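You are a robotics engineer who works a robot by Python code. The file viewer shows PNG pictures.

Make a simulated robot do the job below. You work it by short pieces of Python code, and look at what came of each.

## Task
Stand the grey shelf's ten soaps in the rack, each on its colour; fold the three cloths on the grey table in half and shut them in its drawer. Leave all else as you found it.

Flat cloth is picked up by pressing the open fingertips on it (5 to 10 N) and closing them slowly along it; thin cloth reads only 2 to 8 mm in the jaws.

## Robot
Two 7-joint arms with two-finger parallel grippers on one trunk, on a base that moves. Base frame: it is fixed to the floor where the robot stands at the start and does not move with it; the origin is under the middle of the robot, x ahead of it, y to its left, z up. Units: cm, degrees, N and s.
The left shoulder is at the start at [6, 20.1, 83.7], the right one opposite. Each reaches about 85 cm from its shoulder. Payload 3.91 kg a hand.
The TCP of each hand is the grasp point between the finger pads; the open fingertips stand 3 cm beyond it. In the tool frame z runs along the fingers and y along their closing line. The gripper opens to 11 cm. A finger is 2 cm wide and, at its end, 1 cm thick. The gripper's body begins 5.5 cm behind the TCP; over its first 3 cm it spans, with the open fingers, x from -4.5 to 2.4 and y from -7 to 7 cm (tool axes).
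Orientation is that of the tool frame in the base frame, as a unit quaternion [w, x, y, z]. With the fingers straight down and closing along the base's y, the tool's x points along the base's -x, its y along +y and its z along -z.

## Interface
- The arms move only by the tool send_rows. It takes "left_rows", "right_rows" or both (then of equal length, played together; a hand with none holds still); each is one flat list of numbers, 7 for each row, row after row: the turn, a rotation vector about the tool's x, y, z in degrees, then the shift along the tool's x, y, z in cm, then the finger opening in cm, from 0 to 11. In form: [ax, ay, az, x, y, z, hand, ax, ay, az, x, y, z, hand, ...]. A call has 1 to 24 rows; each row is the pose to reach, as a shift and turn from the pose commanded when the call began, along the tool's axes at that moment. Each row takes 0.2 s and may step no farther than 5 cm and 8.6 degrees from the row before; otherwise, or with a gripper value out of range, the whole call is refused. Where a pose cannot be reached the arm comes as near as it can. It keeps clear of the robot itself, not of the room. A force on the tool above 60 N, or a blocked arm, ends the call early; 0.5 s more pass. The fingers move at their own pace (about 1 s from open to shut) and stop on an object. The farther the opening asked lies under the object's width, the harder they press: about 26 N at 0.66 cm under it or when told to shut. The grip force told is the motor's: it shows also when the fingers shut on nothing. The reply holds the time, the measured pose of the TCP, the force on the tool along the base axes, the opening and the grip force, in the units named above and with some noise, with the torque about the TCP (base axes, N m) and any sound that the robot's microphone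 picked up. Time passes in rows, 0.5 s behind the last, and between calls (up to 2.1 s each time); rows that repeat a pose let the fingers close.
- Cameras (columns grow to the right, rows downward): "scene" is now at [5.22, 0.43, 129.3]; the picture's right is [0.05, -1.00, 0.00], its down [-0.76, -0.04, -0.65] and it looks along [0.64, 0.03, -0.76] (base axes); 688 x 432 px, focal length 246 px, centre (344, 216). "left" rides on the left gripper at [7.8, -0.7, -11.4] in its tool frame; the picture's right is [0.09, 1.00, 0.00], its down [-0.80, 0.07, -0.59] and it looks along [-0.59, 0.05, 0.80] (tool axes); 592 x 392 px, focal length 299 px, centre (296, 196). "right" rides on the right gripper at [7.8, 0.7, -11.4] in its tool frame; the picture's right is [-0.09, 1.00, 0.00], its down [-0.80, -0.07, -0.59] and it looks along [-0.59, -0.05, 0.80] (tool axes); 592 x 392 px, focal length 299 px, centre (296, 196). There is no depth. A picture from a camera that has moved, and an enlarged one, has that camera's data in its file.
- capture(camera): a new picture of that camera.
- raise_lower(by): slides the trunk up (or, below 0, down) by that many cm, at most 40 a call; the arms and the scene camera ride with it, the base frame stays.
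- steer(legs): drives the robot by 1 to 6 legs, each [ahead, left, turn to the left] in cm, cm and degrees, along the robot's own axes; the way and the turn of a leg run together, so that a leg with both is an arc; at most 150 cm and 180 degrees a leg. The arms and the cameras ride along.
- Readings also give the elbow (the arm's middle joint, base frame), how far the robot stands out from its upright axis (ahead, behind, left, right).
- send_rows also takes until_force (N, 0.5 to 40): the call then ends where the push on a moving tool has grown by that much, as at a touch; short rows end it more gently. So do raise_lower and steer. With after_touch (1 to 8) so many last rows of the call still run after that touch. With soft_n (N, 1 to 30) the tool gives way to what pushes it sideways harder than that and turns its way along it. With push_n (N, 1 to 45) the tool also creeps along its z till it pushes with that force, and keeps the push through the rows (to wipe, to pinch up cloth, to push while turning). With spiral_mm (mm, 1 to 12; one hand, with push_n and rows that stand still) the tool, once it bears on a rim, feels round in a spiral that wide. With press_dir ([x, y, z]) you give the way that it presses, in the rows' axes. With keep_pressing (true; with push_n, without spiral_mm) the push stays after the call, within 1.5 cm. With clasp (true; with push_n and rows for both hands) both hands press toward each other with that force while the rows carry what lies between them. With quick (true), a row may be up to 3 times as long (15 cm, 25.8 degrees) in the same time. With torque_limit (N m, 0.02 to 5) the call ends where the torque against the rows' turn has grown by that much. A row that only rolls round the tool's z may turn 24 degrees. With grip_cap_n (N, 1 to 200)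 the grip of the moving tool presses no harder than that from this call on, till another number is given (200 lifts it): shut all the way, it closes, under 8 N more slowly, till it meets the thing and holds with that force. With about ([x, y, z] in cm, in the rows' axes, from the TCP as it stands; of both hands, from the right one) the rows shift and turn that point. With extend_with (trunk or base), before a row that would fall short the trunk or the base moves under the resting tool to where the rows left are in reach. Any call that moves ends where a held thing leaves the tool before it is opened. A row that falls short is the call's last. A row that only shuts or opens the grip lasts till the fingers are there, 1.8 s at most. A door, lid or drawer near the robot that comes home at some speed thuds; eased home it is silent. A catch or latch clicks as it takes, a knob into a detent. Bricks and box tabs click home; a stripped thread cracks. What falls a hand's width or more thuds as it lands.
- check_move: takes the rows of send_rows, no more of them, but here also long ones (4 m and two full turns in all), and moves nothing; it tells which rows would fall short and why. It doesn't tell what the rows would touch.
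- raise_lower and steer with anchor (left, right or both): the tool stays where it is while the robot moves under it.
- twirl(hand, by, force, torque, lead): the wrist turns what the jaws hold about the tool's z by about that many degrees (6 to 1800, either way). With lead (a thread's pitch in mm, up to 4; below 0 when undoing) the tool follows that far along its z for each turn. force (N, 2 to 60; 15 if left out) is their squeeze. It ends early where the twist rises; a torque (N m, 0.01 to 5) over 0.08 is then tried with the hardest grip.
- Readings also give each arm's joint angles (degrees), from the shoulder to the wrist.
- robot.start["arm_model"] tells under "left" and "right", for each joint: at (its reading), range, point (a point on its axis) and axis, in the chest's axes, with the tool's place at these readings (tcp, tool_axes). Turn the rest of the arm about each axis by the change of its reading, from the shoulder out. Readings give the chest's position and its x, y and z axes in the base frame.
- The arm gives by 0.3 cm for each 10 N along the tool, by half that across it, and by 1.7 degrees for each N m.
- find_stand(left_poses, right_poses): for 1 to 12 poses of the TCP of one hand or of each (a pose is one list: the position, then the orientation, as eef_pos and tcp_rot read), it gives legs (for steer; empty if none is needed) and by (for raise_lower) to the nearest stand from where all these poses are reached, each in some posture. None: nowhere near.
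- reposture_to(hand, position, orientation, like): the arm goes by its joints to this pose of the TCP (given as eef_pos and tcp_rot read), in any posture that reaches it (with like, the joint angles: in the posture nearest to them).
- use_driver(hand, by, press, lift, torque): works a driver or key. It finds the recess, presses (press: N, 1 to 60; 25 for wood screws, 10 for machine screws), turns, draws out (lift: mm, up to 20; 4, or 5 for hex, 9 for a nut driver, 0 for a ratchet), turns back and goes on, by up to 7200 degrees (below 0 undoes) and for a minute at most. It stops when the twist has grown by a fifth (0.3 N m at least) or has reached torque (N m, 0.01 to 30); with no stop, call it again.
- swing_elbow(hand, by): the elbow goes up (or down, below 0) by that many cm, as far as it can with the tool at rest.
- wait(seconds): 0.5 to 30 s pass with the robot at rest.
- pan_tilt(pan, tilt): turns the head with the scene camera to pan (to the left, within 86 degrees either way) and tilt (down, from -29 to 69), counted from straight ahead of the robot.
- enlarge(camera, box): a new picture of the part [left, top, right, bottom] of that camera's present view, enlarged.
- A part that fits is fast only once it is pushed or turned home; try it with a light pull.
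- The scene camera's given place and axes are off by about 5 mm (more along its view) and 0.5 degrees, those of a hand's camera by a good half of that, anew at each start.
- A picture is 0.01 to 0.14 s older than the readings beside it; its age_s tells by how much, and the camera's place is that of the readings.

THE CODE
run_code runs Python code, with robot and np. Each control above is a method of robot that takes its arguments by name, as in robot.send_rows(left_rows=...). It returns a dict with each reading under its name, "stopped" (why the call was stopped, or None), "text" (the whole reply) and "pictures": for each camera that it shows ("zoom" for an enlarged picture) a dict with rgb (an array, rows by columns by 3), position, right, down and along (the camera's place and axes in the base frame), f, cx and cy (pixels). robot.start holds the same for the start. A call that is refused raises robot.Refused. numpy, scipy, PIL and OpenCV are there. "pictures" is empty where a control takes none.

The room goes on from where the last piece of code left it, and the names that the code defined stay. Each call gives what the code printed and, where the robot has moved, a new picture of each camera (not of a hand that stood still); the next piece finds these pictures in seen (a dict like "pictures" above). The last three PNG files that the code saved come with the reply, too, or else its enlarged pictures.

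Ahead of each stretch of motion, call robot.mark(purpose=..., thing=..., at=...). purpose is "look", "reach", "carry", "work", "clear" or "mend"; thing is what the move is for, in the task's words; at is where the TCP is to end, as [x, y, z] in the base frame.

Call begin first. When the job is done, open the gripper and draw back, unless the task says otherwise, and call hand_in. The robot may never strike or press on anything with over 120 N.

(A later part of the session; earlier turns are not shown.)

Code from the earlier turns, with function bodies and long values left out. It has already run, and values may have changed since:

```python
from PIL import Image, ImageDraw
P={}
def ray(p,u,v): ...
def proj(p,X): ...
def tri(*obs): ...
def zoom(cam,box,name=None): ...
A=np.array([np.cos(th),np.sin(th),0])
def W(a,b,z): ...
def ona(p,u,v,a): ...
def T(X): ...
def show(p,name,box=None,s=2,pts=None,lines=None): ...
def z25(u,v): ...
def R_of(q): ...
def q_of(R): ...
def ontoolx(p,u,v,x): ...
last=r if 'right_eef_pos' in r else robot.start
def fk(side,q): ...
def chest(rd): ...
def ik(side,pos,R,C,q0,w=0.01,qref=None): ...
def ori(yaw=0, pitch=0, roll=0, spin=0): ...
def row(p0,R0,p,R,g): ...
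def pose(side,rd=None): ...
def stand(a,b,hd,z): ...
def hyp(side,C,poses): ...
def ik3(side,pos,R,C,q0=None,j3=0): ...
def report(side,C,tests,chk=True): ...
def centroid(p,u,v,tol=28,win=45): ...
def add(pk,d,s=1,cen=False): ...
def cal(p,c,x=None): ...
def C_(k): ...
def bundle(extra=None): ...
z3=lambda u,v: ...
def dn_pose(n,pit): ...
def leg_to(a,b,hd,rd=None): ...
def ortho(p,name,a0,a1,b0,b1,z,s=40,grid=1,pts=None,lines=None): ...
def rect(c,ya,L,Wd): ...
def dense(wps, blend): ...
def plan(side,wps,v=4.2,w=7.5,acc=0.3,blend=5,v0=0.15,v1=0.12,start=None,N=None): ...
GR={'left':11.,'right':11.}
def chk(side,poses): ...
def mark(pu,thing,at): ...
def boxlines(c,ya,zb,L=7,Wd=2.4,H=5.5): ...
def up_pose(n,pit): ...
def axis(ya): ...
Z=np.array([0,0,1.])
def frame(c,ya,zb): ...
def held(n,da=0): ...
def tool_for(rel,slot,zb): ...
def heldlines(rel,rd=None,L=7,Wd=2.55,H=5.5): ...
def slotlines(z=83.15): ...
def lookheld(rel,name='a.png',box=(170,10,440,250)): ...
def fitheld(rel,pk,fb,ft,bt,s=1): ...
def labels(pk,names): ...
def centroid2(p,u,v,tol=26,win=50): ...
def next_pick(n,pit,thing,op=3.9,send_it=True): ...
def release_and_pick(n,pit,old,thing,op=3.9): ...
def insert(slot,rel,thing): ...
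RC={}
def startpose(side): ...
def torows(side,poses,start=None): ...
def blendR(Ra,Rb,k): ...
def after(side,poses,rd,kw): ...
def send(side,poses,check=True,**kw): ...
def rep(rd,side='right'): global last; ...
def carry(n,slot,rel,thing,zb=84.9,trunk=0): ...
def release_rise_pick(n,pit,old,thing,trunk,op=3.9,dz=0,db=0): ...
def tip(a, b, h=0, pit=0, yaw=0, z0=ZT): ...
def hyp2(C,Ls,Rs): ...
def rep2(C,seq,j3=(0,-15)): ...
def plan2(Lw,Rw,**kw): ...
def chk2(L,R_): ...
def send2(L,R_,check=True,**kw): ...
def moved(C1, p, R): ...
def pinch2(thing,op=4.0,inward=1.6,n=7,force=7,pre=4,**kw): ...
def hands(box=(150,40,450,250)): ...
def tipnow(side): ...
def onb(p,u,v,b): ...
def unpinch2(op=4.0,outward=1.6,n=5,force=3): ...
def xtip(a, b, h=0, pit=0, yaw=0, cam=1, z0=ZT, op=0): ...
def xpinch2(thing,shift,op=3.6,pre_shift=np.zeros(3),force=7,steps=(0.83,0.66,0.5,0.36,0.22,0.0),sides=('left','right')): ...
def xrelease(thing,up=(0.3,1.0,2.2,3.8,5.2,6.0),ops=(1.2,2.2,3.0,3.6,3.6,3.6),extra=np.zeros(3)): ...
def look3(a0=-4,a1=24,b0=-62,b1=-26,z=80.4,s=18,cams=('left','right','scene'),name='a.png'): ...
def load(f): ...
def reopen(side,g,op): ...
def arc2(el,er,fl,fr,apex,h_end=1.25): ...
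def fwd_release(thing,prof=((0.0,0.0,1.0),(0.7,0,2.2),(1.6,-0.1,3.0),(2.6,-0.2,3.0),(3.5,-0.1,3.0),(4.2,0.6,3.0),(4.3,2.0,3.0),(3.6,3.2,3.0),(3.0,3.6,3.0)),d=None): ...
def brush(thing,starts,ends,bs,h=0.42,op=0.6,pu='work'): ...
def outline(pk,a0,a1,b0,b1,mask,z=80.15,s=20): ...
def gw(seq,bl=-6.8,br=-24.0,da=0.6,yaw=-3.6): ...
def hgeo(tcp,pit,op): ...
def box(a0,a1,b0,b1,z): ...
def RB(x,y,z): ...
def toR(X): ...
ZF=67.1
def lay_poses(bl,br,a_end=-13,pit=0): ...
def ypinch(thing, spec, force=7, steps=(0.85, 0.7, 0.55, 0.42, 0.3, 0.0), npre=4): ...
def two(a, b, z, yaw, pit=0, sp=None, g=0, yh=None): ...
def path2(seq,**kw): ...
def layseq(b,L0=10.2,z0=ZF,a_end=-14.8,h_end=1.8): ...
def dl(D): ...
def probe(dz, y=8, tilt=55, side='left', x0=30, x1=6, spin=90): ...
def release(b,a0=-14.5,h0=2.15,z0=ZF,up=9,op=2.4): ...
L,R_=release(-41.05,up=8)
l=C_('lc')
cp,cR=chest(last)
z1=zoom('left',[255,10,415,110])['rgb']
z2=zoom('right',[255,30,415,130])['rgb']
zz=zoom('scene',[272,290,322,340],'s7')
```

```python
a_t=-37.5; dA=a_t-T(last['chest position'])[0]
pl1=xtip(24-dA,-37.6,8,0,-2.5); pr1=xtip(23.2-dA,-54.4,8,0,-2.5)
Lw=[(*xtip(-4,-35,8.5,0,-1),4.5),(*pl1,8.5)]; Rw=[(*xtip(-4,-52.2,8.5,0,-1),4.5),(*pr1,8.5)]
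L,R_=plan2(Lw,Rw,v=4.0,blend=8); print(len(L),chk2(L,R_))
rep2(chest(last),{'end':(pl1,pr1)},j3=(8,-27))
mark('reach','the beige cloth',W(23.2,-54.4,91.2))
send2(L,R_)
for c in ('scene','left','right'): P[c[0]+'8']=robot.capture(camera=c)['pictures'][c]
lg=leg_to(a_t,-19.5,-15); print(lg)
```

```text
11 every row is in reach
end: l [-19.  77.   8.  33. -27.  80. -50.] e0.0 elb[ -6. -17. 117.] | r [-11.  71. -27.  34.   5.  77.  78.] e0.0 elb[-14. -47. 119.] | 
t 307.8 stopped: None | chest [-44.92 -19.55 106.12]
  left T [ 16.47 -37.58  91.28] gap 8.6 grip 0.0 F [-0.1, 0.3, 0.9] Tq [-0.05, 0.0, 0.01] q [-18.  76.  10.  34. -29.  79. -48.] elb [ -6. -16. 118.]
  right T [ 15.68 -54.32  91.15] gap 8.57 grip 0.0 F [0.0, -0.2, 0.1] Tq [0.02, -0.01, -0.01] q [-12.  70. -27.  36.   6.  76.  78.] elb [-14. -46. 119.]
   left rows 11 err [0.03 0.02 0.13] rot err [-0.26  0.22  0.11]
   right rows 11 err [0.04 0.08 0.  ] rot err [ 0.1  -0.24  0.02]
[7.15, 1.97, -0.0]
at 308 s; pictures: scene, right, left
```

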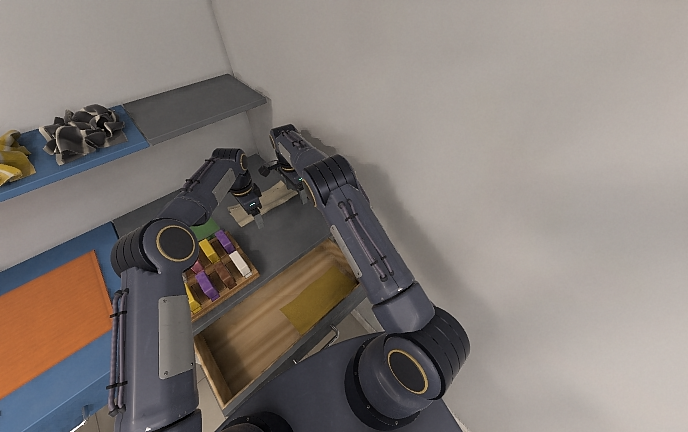

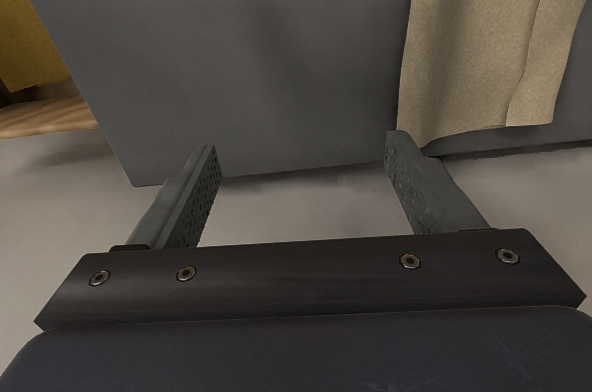

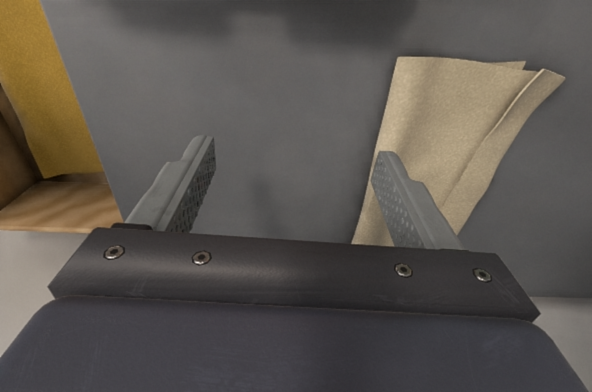

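```python
rep(robot.steer(legs=[lg]),'both'); RC.clear()
for c in ('scene','left','right'): P[c[0]+'9']=robot.capture(camera=c)['pictures'][c]
ims=[]
for k in ('l8','l9','r8','r9'):
    ortho(C_(k),'tmp.bmp',18,38,-61,-31,80.4,s=22,grid=2); ims.append(np.array(Image.open('tmp.bmp')))
Image.fromarray(np.vstack([np.hstack(ims[:2]),np.hstack(ims[2:])])).save('a.png')
show(C_('s9'),'b.png',box=(190,232,390,432),s=3,lines=dl(23.2))
```

```text
t 309.2 stopped: None | chest [-37.58 -19.54 106.12]
  left T [ 23.81 -37.55  91.2 ] gap 8.6 grip 0.0 F [0.1, 0.2, 0.1] Tq [-0.03, 0.02, 0.0] q [-18.  76.  10.  34. -29.  79. -48.] elb [  1. -16. 118.]
  right T [ 23.03 -54.29  91.08] gap 8.57 grip 0.2 F [-0.1, 0.0, 0.2] Tq [-0.02, -0.03, 0.01] q [-12.  70. -27.  36.   6.  77.  78.] elb [ -7. -46. 119.]
at 309 s; pictures: scene, right, left, a.png, b.png
```

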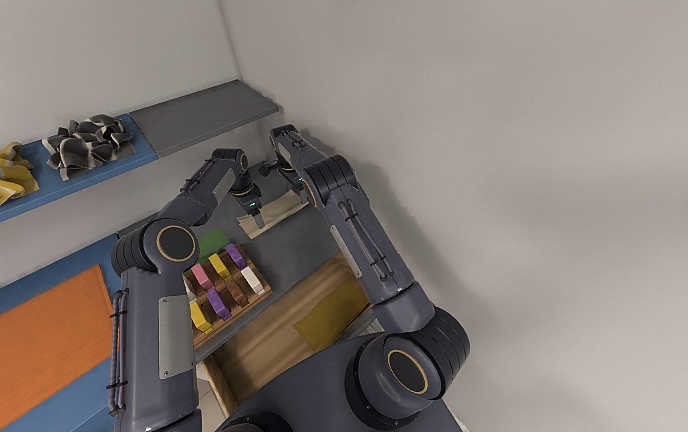

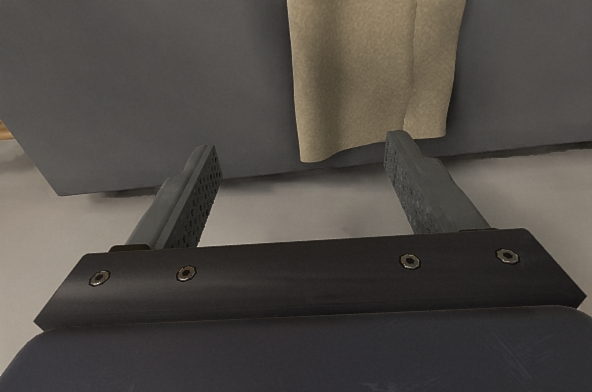

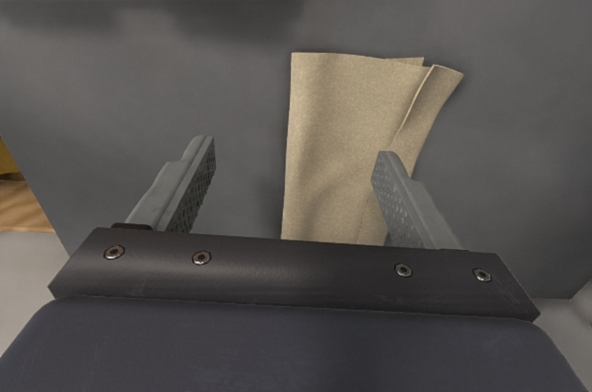

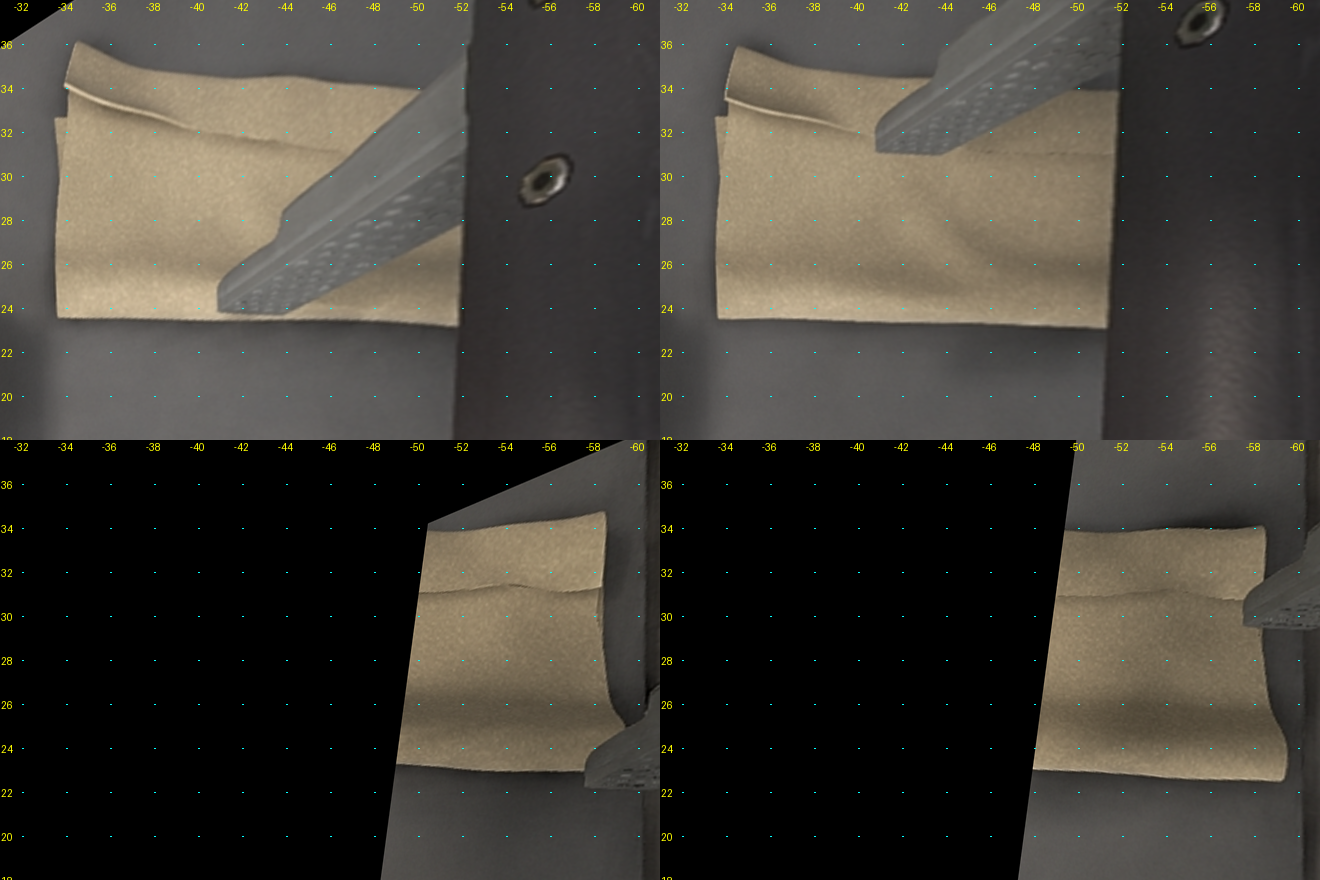

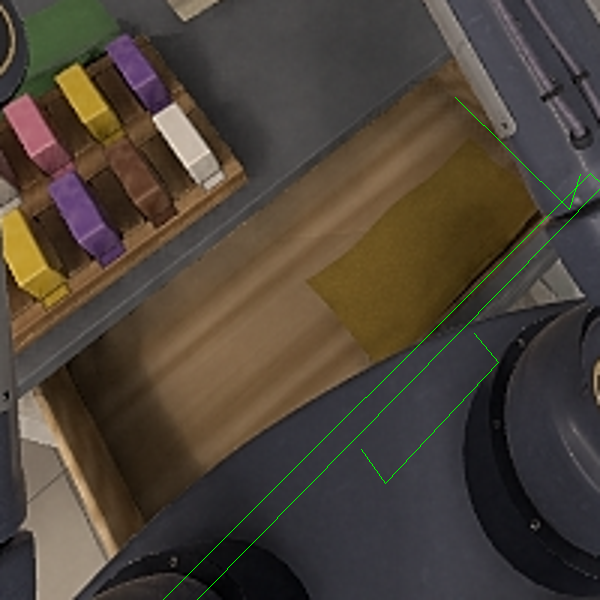

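```python
Lw=[(*xtip(23.7,-37.6,2.5,0,-2.5),8.5),(*xtip(23.7,-37.6,0.35,0,-2.5),8.5)]
Rw=[(*xtip(22.95,-54.4,2.5,0,-2.5),8.5),(*xtip(22.95,-54.4,0.35,0,-2.5),8.5)]
L,R_=plan2(Lw,Rw,v=2.0,blend=2); print(len(L))
mark('reach','the beige cloth',R_[-1][0])
send2(L,R_)
hands((100,20,500,260))
```

```text
7
t 311.0 stopped: None | chest [-37.62 -19.54 106.12]
  left T [ 23.64 -37.6   83.49] gap 8.6 grip 0.1 F [0.0, 0.0, 0.5] Tq [0.0, 0.0, 0.01] q [-16.  82.   9.  36. -29.  72. -48.] elb [  2. -17. 114.]
  right T [ 22.91 -54.41  83.51] gap 8.57 grip 0.0 F [-0.1, 0.3, -0.1] Tq [-0.05, -0.02, 0.0] q [ -9.  76. -27.  37.   6.  69.  78.] elb [ -5. -47. 116.]
   left rows 7 err [-0.06  0.   -0.01] rot err [ 0.17 -0.15  0.02]
   right rows 7 err [-0.04 -0.01  0.01] rot err [ 0.1  -0.24  0.11]
at 311 s; pictures: scene, right, left, h.png
```

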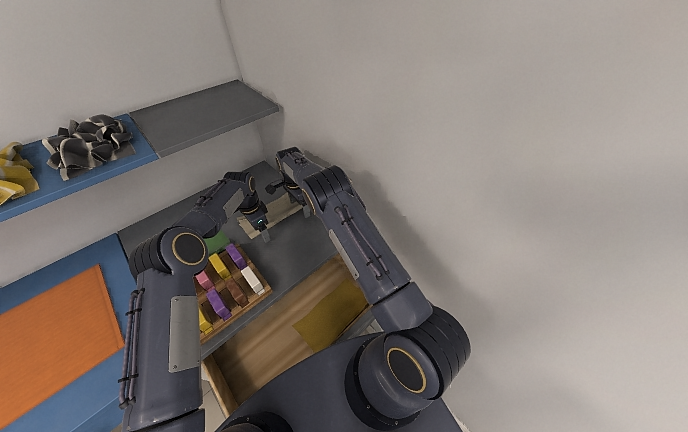

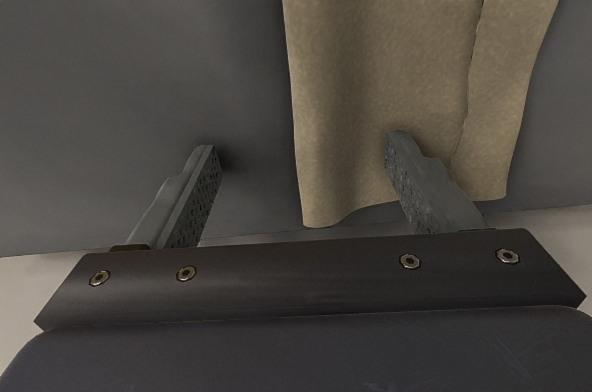

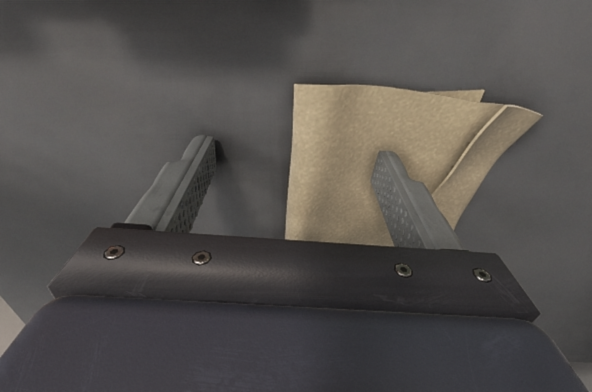

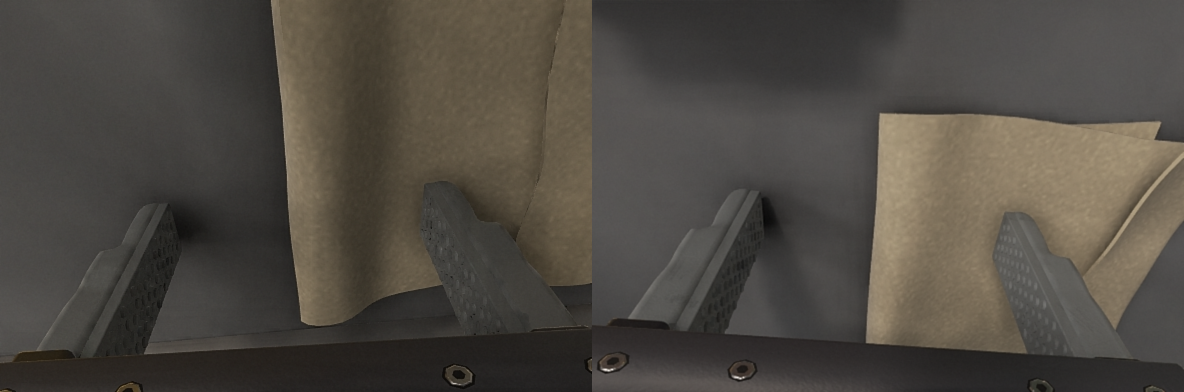

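```python
ax=axis(-2.5); rows={}
for side,op0,drag in (('left',8.6,5.35),('right',8.57,5.55)):
    p,R=startpose(side); op1=op0-drag
    ops=[GR[side]]*4+list(np.linspace(op0,op1,8)[1:])+[op1-0.6,op1-1.2,0,0,0]
    sh=[-0.004*i for i in range(5)]+list(np.linspace(0,-drag/2,8)[1:])+[-drag/2+0.3,-drag/2+0.7,-drag/2+op1/2-0.15,-drag/2+op1/2-0.14]
    rows[side]=[(p+s_*ax,R,g) for s_,g in zip(sh,ops)]
    print(len(ops),len(sh),np.round(ops,1),np.round(sh,1))
mark('work','the beige cloth',rows['right'][-1][0])
send2(rows['left'],rows['right'],check=False,push_n=7)
hands()
look3(16,38,-61,-29,80.4,s=16)
```

```text
16 16 [8.5 8.5 8.5 8.5 7.8 7.1 6.3 5.5 4.8 4.  3.2 2.6 2.  0.  0.  0. ] [-0.  -0.  -0.  -0.  -0.  -0.4 -0.8 -1.1 -1.5 -1.9 -2.3 -2.7 -2.4 -2.  -1.2 -1.2]
16 16 [8.5 8.5 8.5 8.5 7.8 7.  6.2 5.4 4.6 3.8 3.  2.4 1.8 0.  0.  0. ] [-0.  -0.  -0.  -0.  -0.  -0.4 -0.8 -1.2 -1.6 -2.  -2.4 -2.8 -2.5 -2.1 -1.4 -1.4]
t 314.9 stopped: None | chest [-37.85 -19.47 106.13]
  left T [ 22.2  -37.67  83.22] gap 0.78 grip 16.1 F [-4.9, -1.2, 8.4] Tq [-0.09, 0.18, -0.01] q [-17.  80.   8.  41. -29.  69. -46.] elb [  2. -16. 115.]
  right T [ 21.32 -54.26  83.21] gap 0.3 grip 10.9 F [-5.4, 1.3, 8.6] Tq [0.03, 0.14, 0.03] q [-10.  74. -26.  44.   6.  65.  77.] elb [ -6. -47. 117.]
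   left rows 16 err [-0.26 -0.12 -0.27] rot err [ 0.14  0.03 -0.15]
   right rows 16 err [-0.19  0.09 -0.3 ] rot err [ 0.26  0.17 -0.28]
at 315 s; pictures: scene, right, left, h.png, a.png
```

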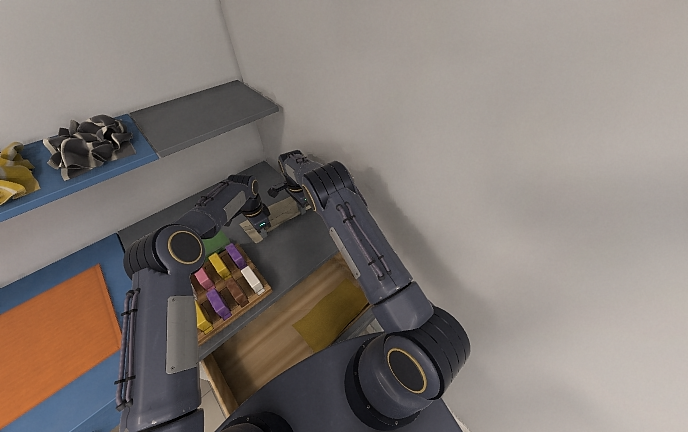

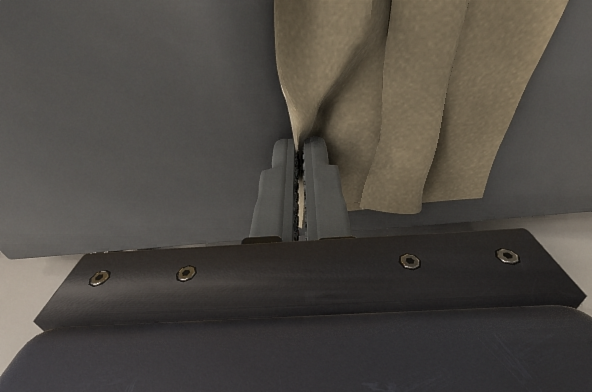

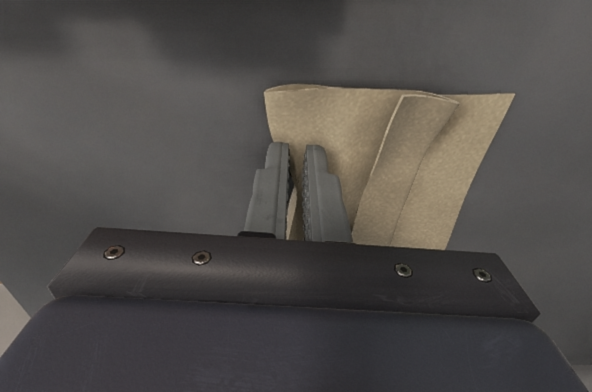

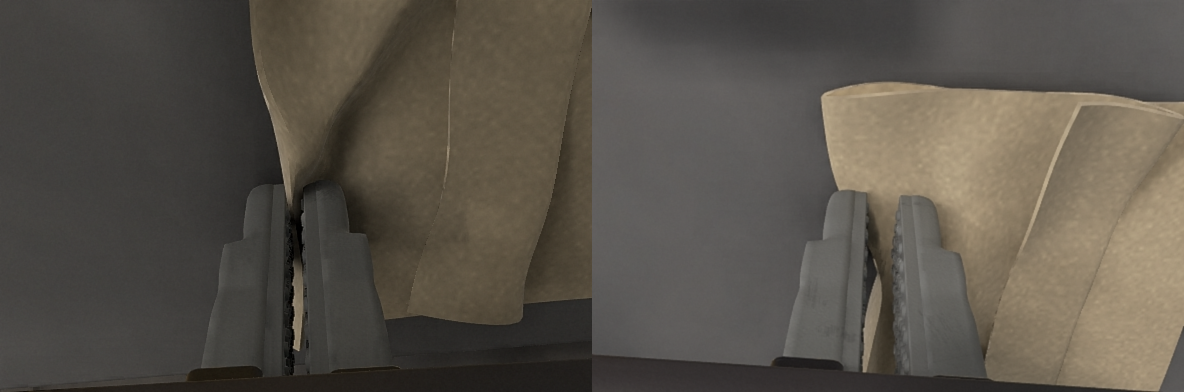

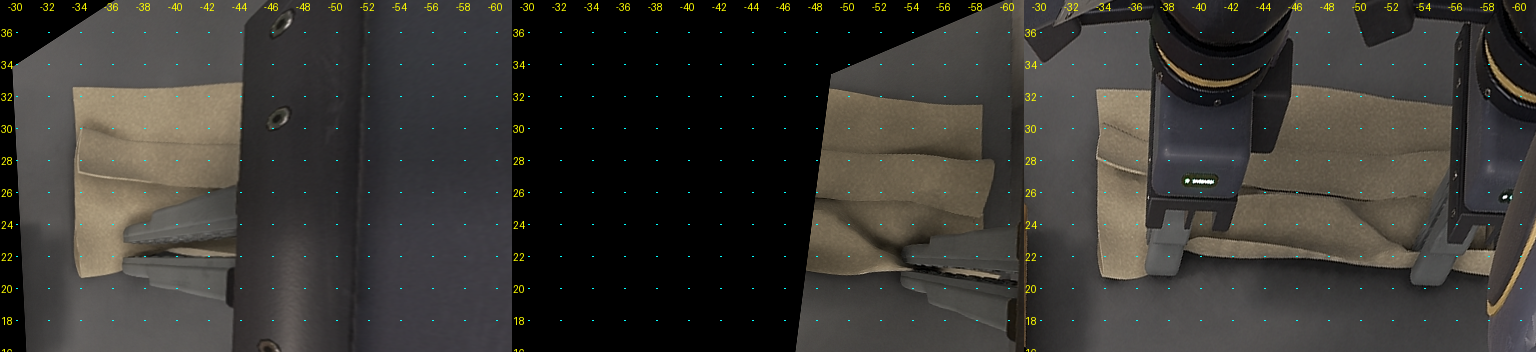

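```python
rd=robot.capture(camera='left'); print({k:v for k,v in rd.items() if 'gap' in k or 'grasp' in k or 'force' in k or k=='time'})
z1=zoom('left',[250,120,350,250])['rgb']
uv=proj(C_('s9'),W(22,-37.6,81)); print(uv)
z2=zoom('scene',[int(uv[0])-22,int(uv[1])-16,int(uv[0])+22,int(uv[1])+12])['rgb']
Image.fromarray(z1).resize((1184,784),Image.BICUBIC).save('a.png'); Image.fromarray(z2).resize((1032,648),Image.BICUBIC).save('b.png')
```

```text
{}
[263.48 234.38]
at 315 s; pictures: a.png, b.png
```

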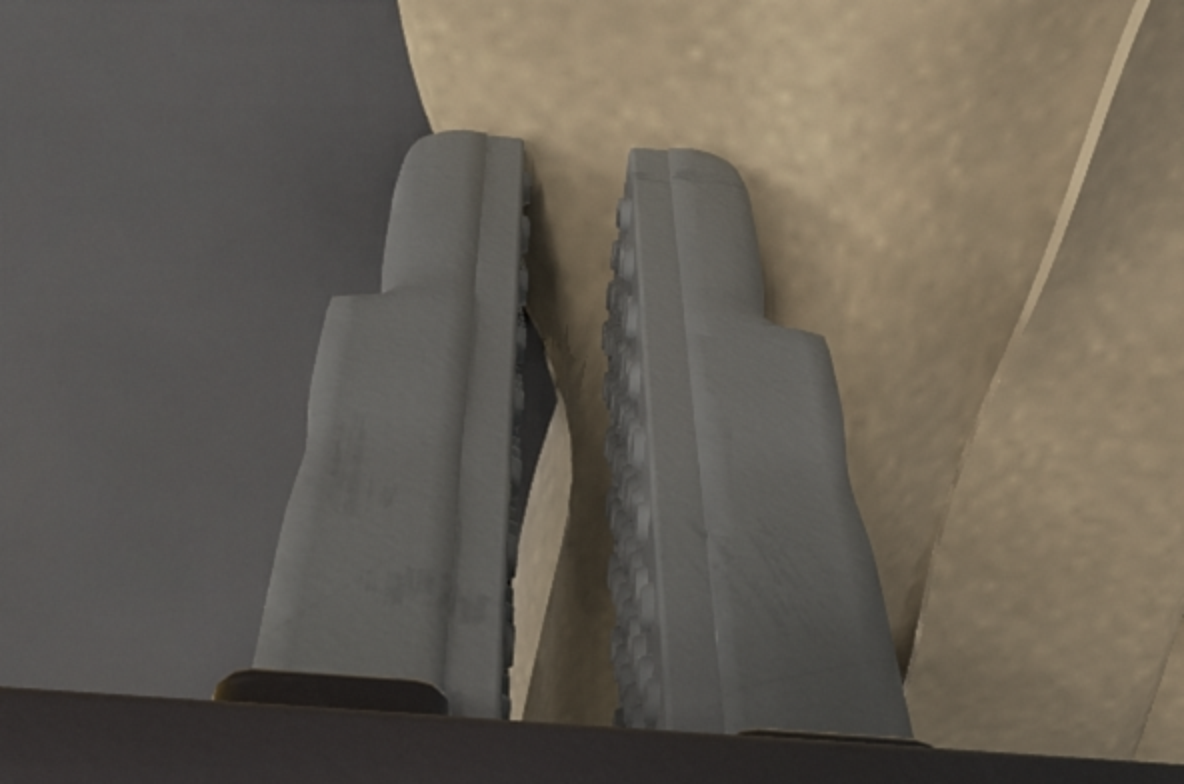

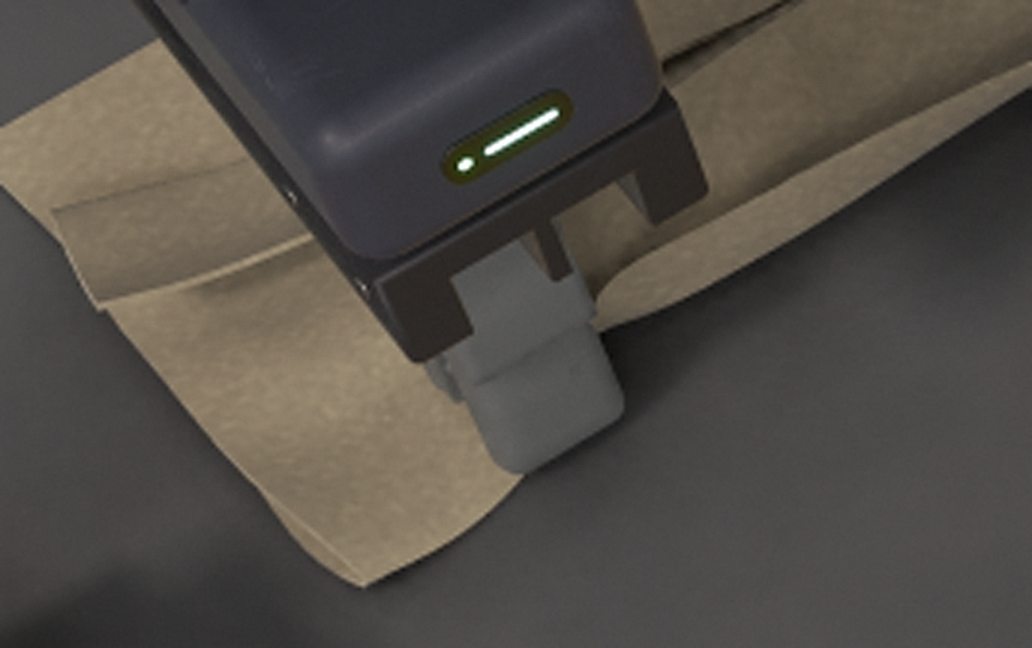

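```python
pl,Rl=startpose('left'); pr,Rr=startpose('right')
hs=[0.35,0.6,1.0,1.6,2.3,2.8]
L=[(pl+h*Z+0.1*h*A,Rl,0) for h in hs]; R_=[(pr+h*Z+0.1*h*A,Rr,0) for h in hs]
mark('carry','the beige cloth',R_[-1][0])
send2(L,R_)
hands()
```

```text
t 316.6 stopped: None | chest [-37.63 -19.54 106.12]
  left T [ 22.71 -37.56  85.69] gap 0.15 grip 26.5 F [0.0, -0.3, 0.3] Tq [0.01, 0.01, 0.01] q [-17.  78.   8.  40. -29.  72. -46.] elb [  2. -16. 116.]
  right T [ 21.74 -54.32  85.58] gap 0.25 grip 8.9 F [-0.2, 0.1, -0.7] Tq [0.02, -0.04, 0.0] q [-11.  72. -27.  43.   6.  68.  77.] elb [ -6. -47. 118.]
   left rows 6 err [ 0.24  0.1  -0.33] rot err [ 0.02  0.09 -0.19]
   right rows 6 err [ 0.14 -0.06 -0.43] rot err [-0.04  0.03 -0.13]
at 317 s; pictures: scene, right, left, h.png
```

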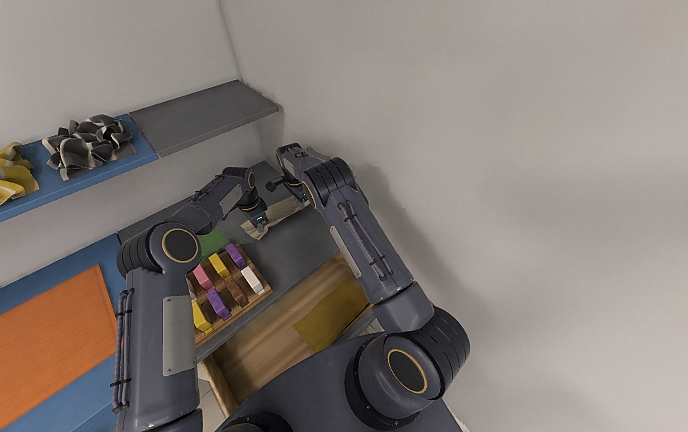

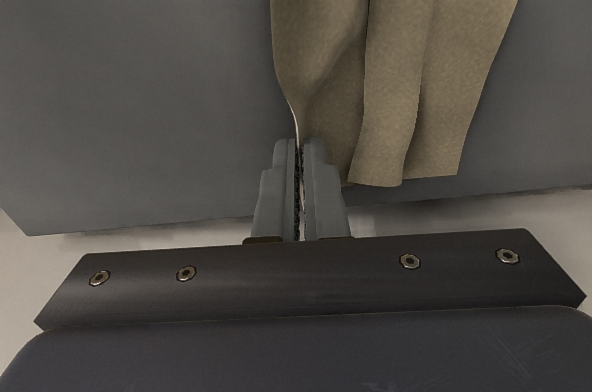

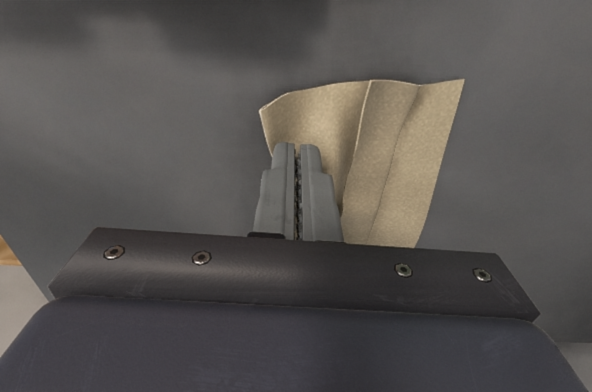

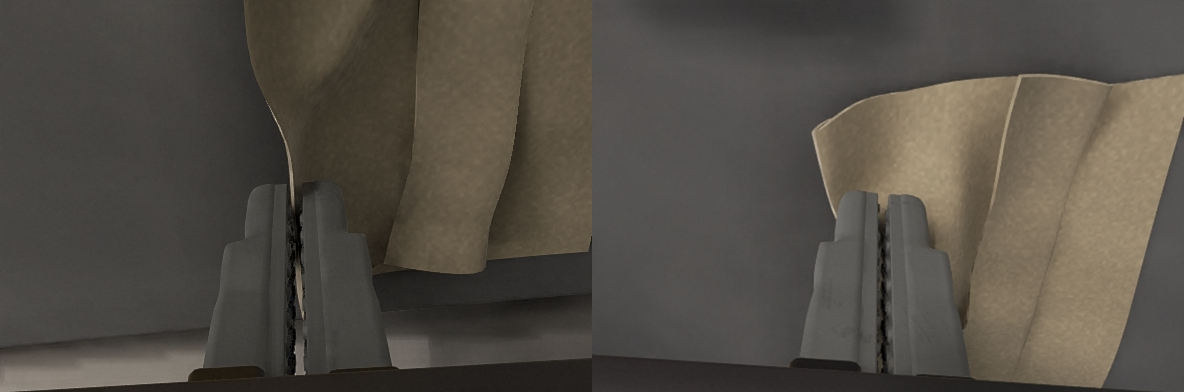

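```python
z2=zoom('scene',[236,196,312,244],'s10')['rgb']
Image.fromarray(z2).resize((1376,864),Image.BICUBIC).save('b.png')
z1=zoom('left',[240,70,380,250])['rgb']; Image.fromarray(z1).resize((1184,784),Image.BICUBIC).save('a.png')
```

```text
at 317 s; pictures: b.png, a.png
```

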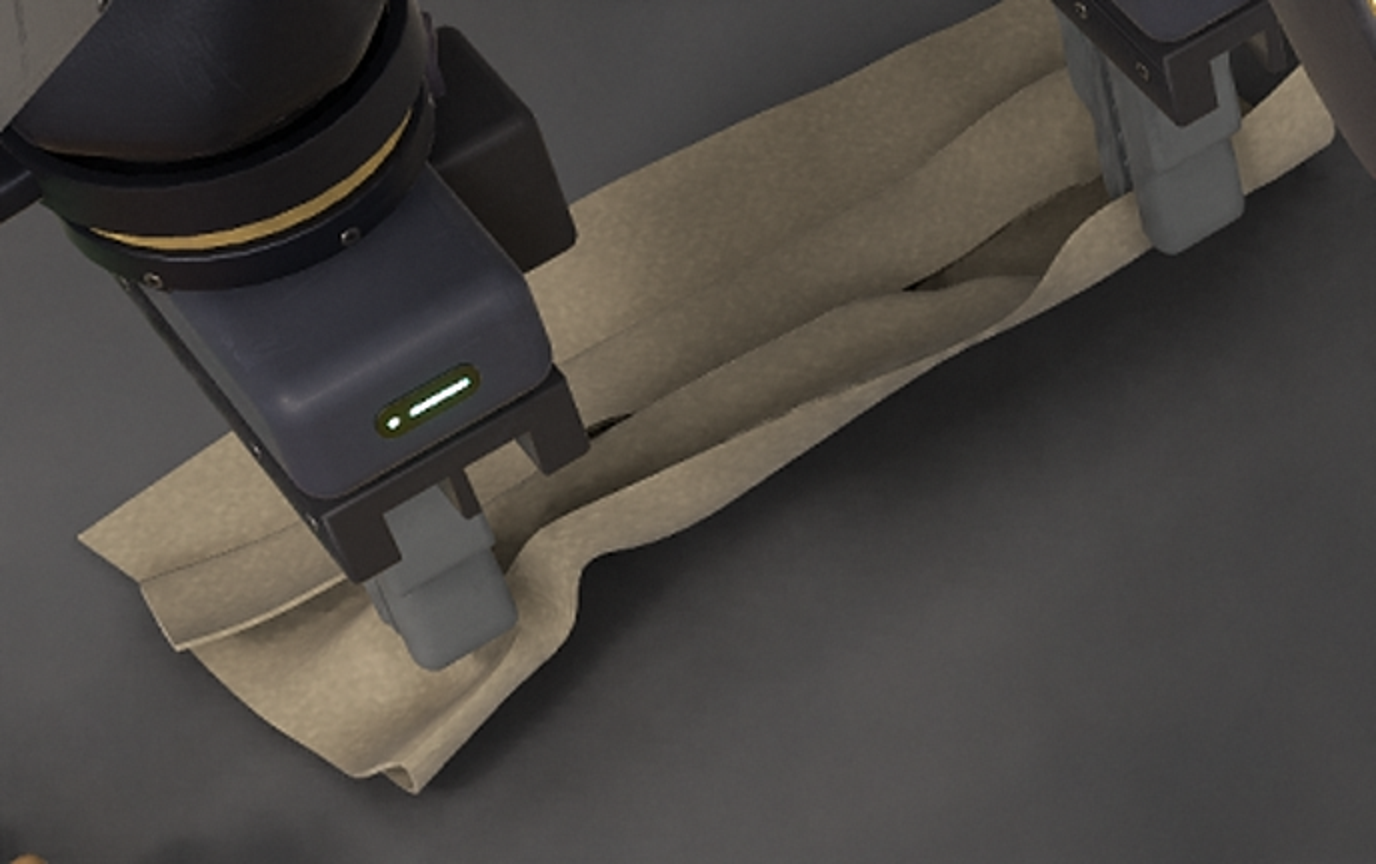

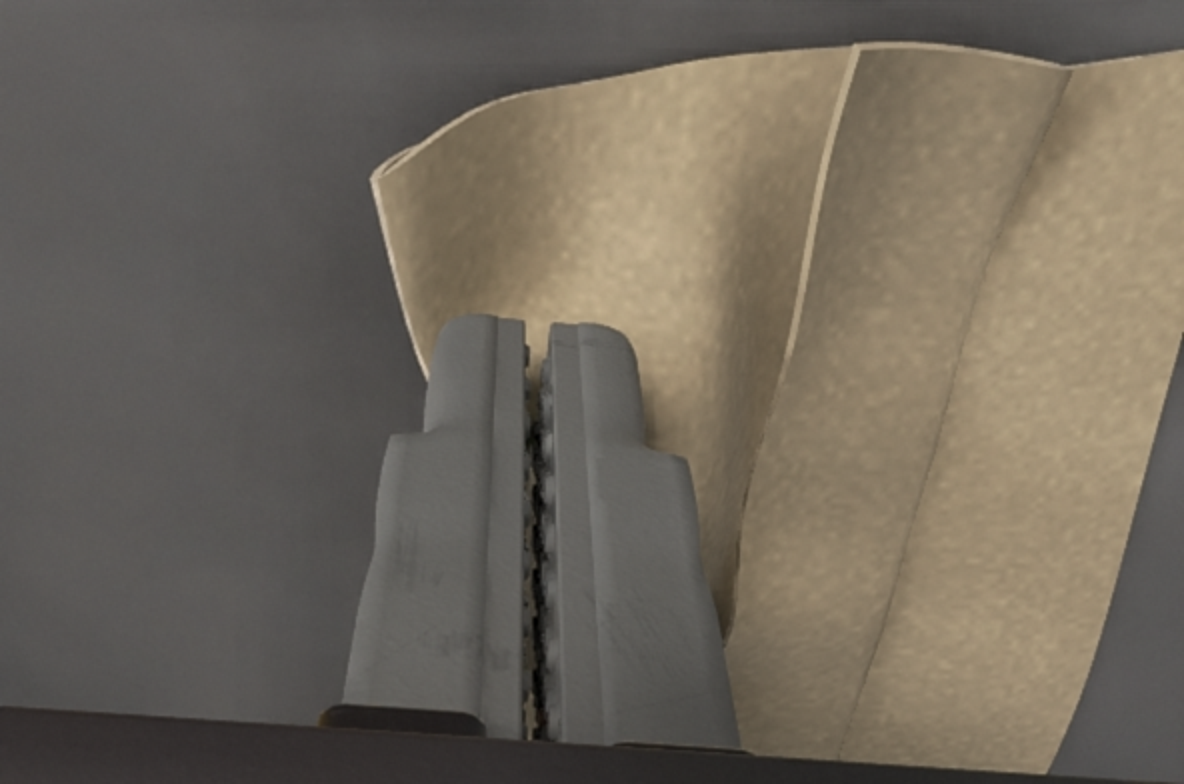

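```python
seq=[(23.2,2.4,0),(24.1,2.0,0),(24.8,1.4,0),(25.0,1.0,0),(25.0,1.0,1.4),(24.8,1.5,2.2),(24.2,2.3,3.4),(23.4,2.7,4.6),(23.1,2.7,4.8)]
L=[(*xtip(a,-37.55,h,0,-2.5),g) for a,h,g in seq]
mark('mend','the beige cloth',L[-1][0])
send('left',L)
look3(16,36,-50,-30,80.4,s=28,cams=('left','scene'))
z1=zoom('left',[200,40,480,240])['rgb']; Image.fromarray(z1).resize((1184,784),Image.BICUBIC).save('b.png')
```

```text
t 319.2 stopped: None | chest [-37.63 -19.54 106.12]
  left T [ 23.08 -37.53  85.82] gap 4.65 grip 0.0 F [0.3, -0.1, 0.0] Tq [0.01, 0.05, 0.0] q [-17.  78.   8.  39. -29.  72. -47.] elb [  2. -16. 116.]
   left rows 9 err [-0.02  0.02 -0.03] rot err [-0.42  0.21  0.19]
at 319 s; pictures: scene, left, a.png, b.png
```

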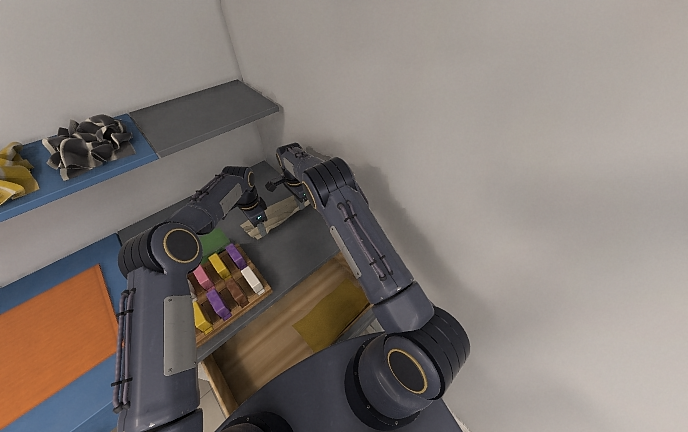

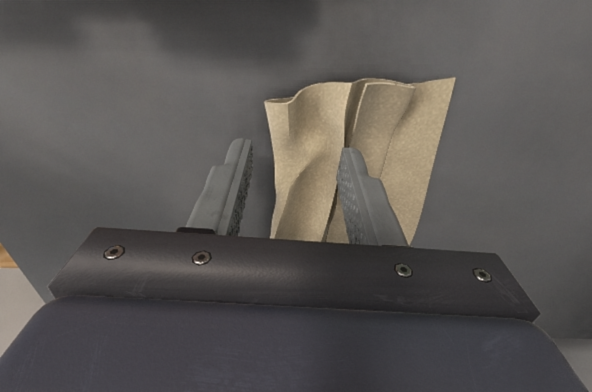

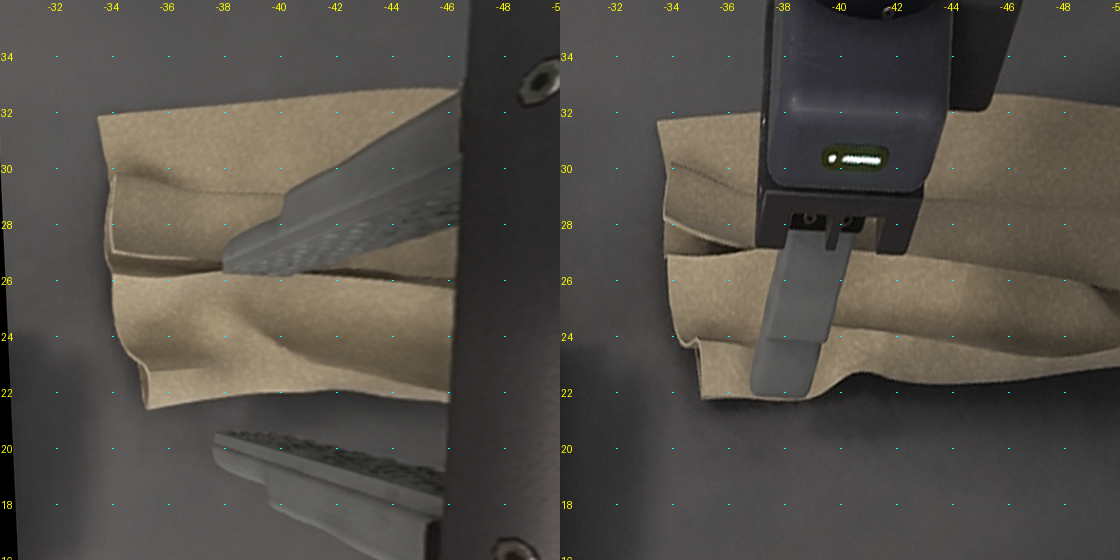

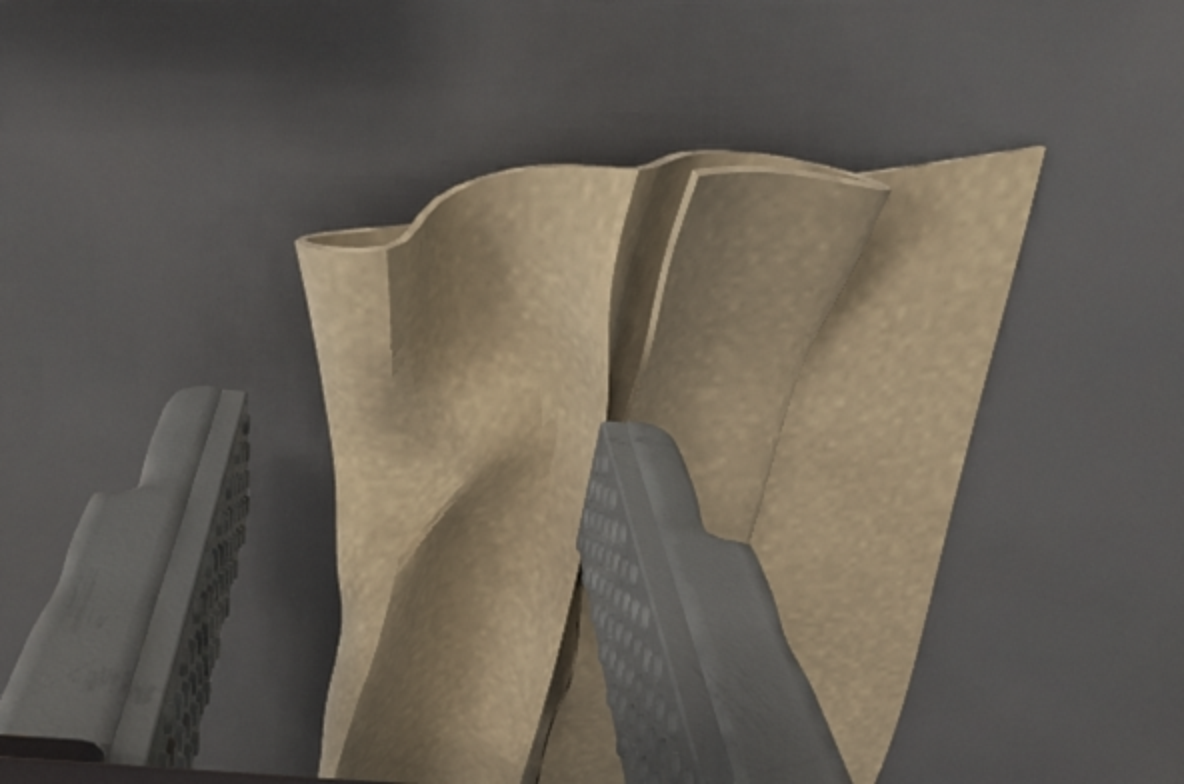

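```python
L=plan('left',[(*xtip(22.9,-37.55,0.4,1.5,-2.5),4.1)],v=1.2); print(len(L))
mark('mend','the beige cloth',L[-1][0])
send('left',L)
g=last['left_finger_gap']
ypinch('the beige cloth',{'left':(g,-0.95*ax)},steps=(0.86,0.72,0.58,0.44,0.3,0.0))
z2=zoom('scene',[236,196,312,244],'s10')['rgb']
Image.fromarray(z2).resize((1032,648),Image.BICUBIC).save('b.png')
z1=zoom('left',[200,40,480,240])['rgb']; Image.fromarray(z1).resize((1184,784),Image.BICUBIC).save('a.png')
```

```text
5
t 321.0 stopped: None | chest [-37.64 -19.53 106.11]
  left T [ 22.82 -37.54  83.57] gap 4.05 grip 0.1 F [0.1, 0.2, 0.6] Tq [-0.03, 0.03, 0.01] q [-17.  79.   7.  42. -30.  68. -46.] elb [  2. -16. 116.]
   left rows 5 err [-0.    0.01  0.  ] rot err [-0.04 -0.03  0.11]
t 323.6 stopped: None | chest [-37.65 -19.54 106.12]
  left T [ 22.18 -37.6   83.36] gap 0.75 grip 13.3 F [3.3, -1.6, 7.1] Tq [0.04, -0.16, -0.01] q [-17.  78.   7.  45. -30.  65. -44.] elb [  2. -16. 116.]
   left rows 12 err [ 0.31 -0.1  -0.21] rot err [-0.65 -0.39 -0.33]
at 324 s; pictures: scene, left, b.png, a.png
```

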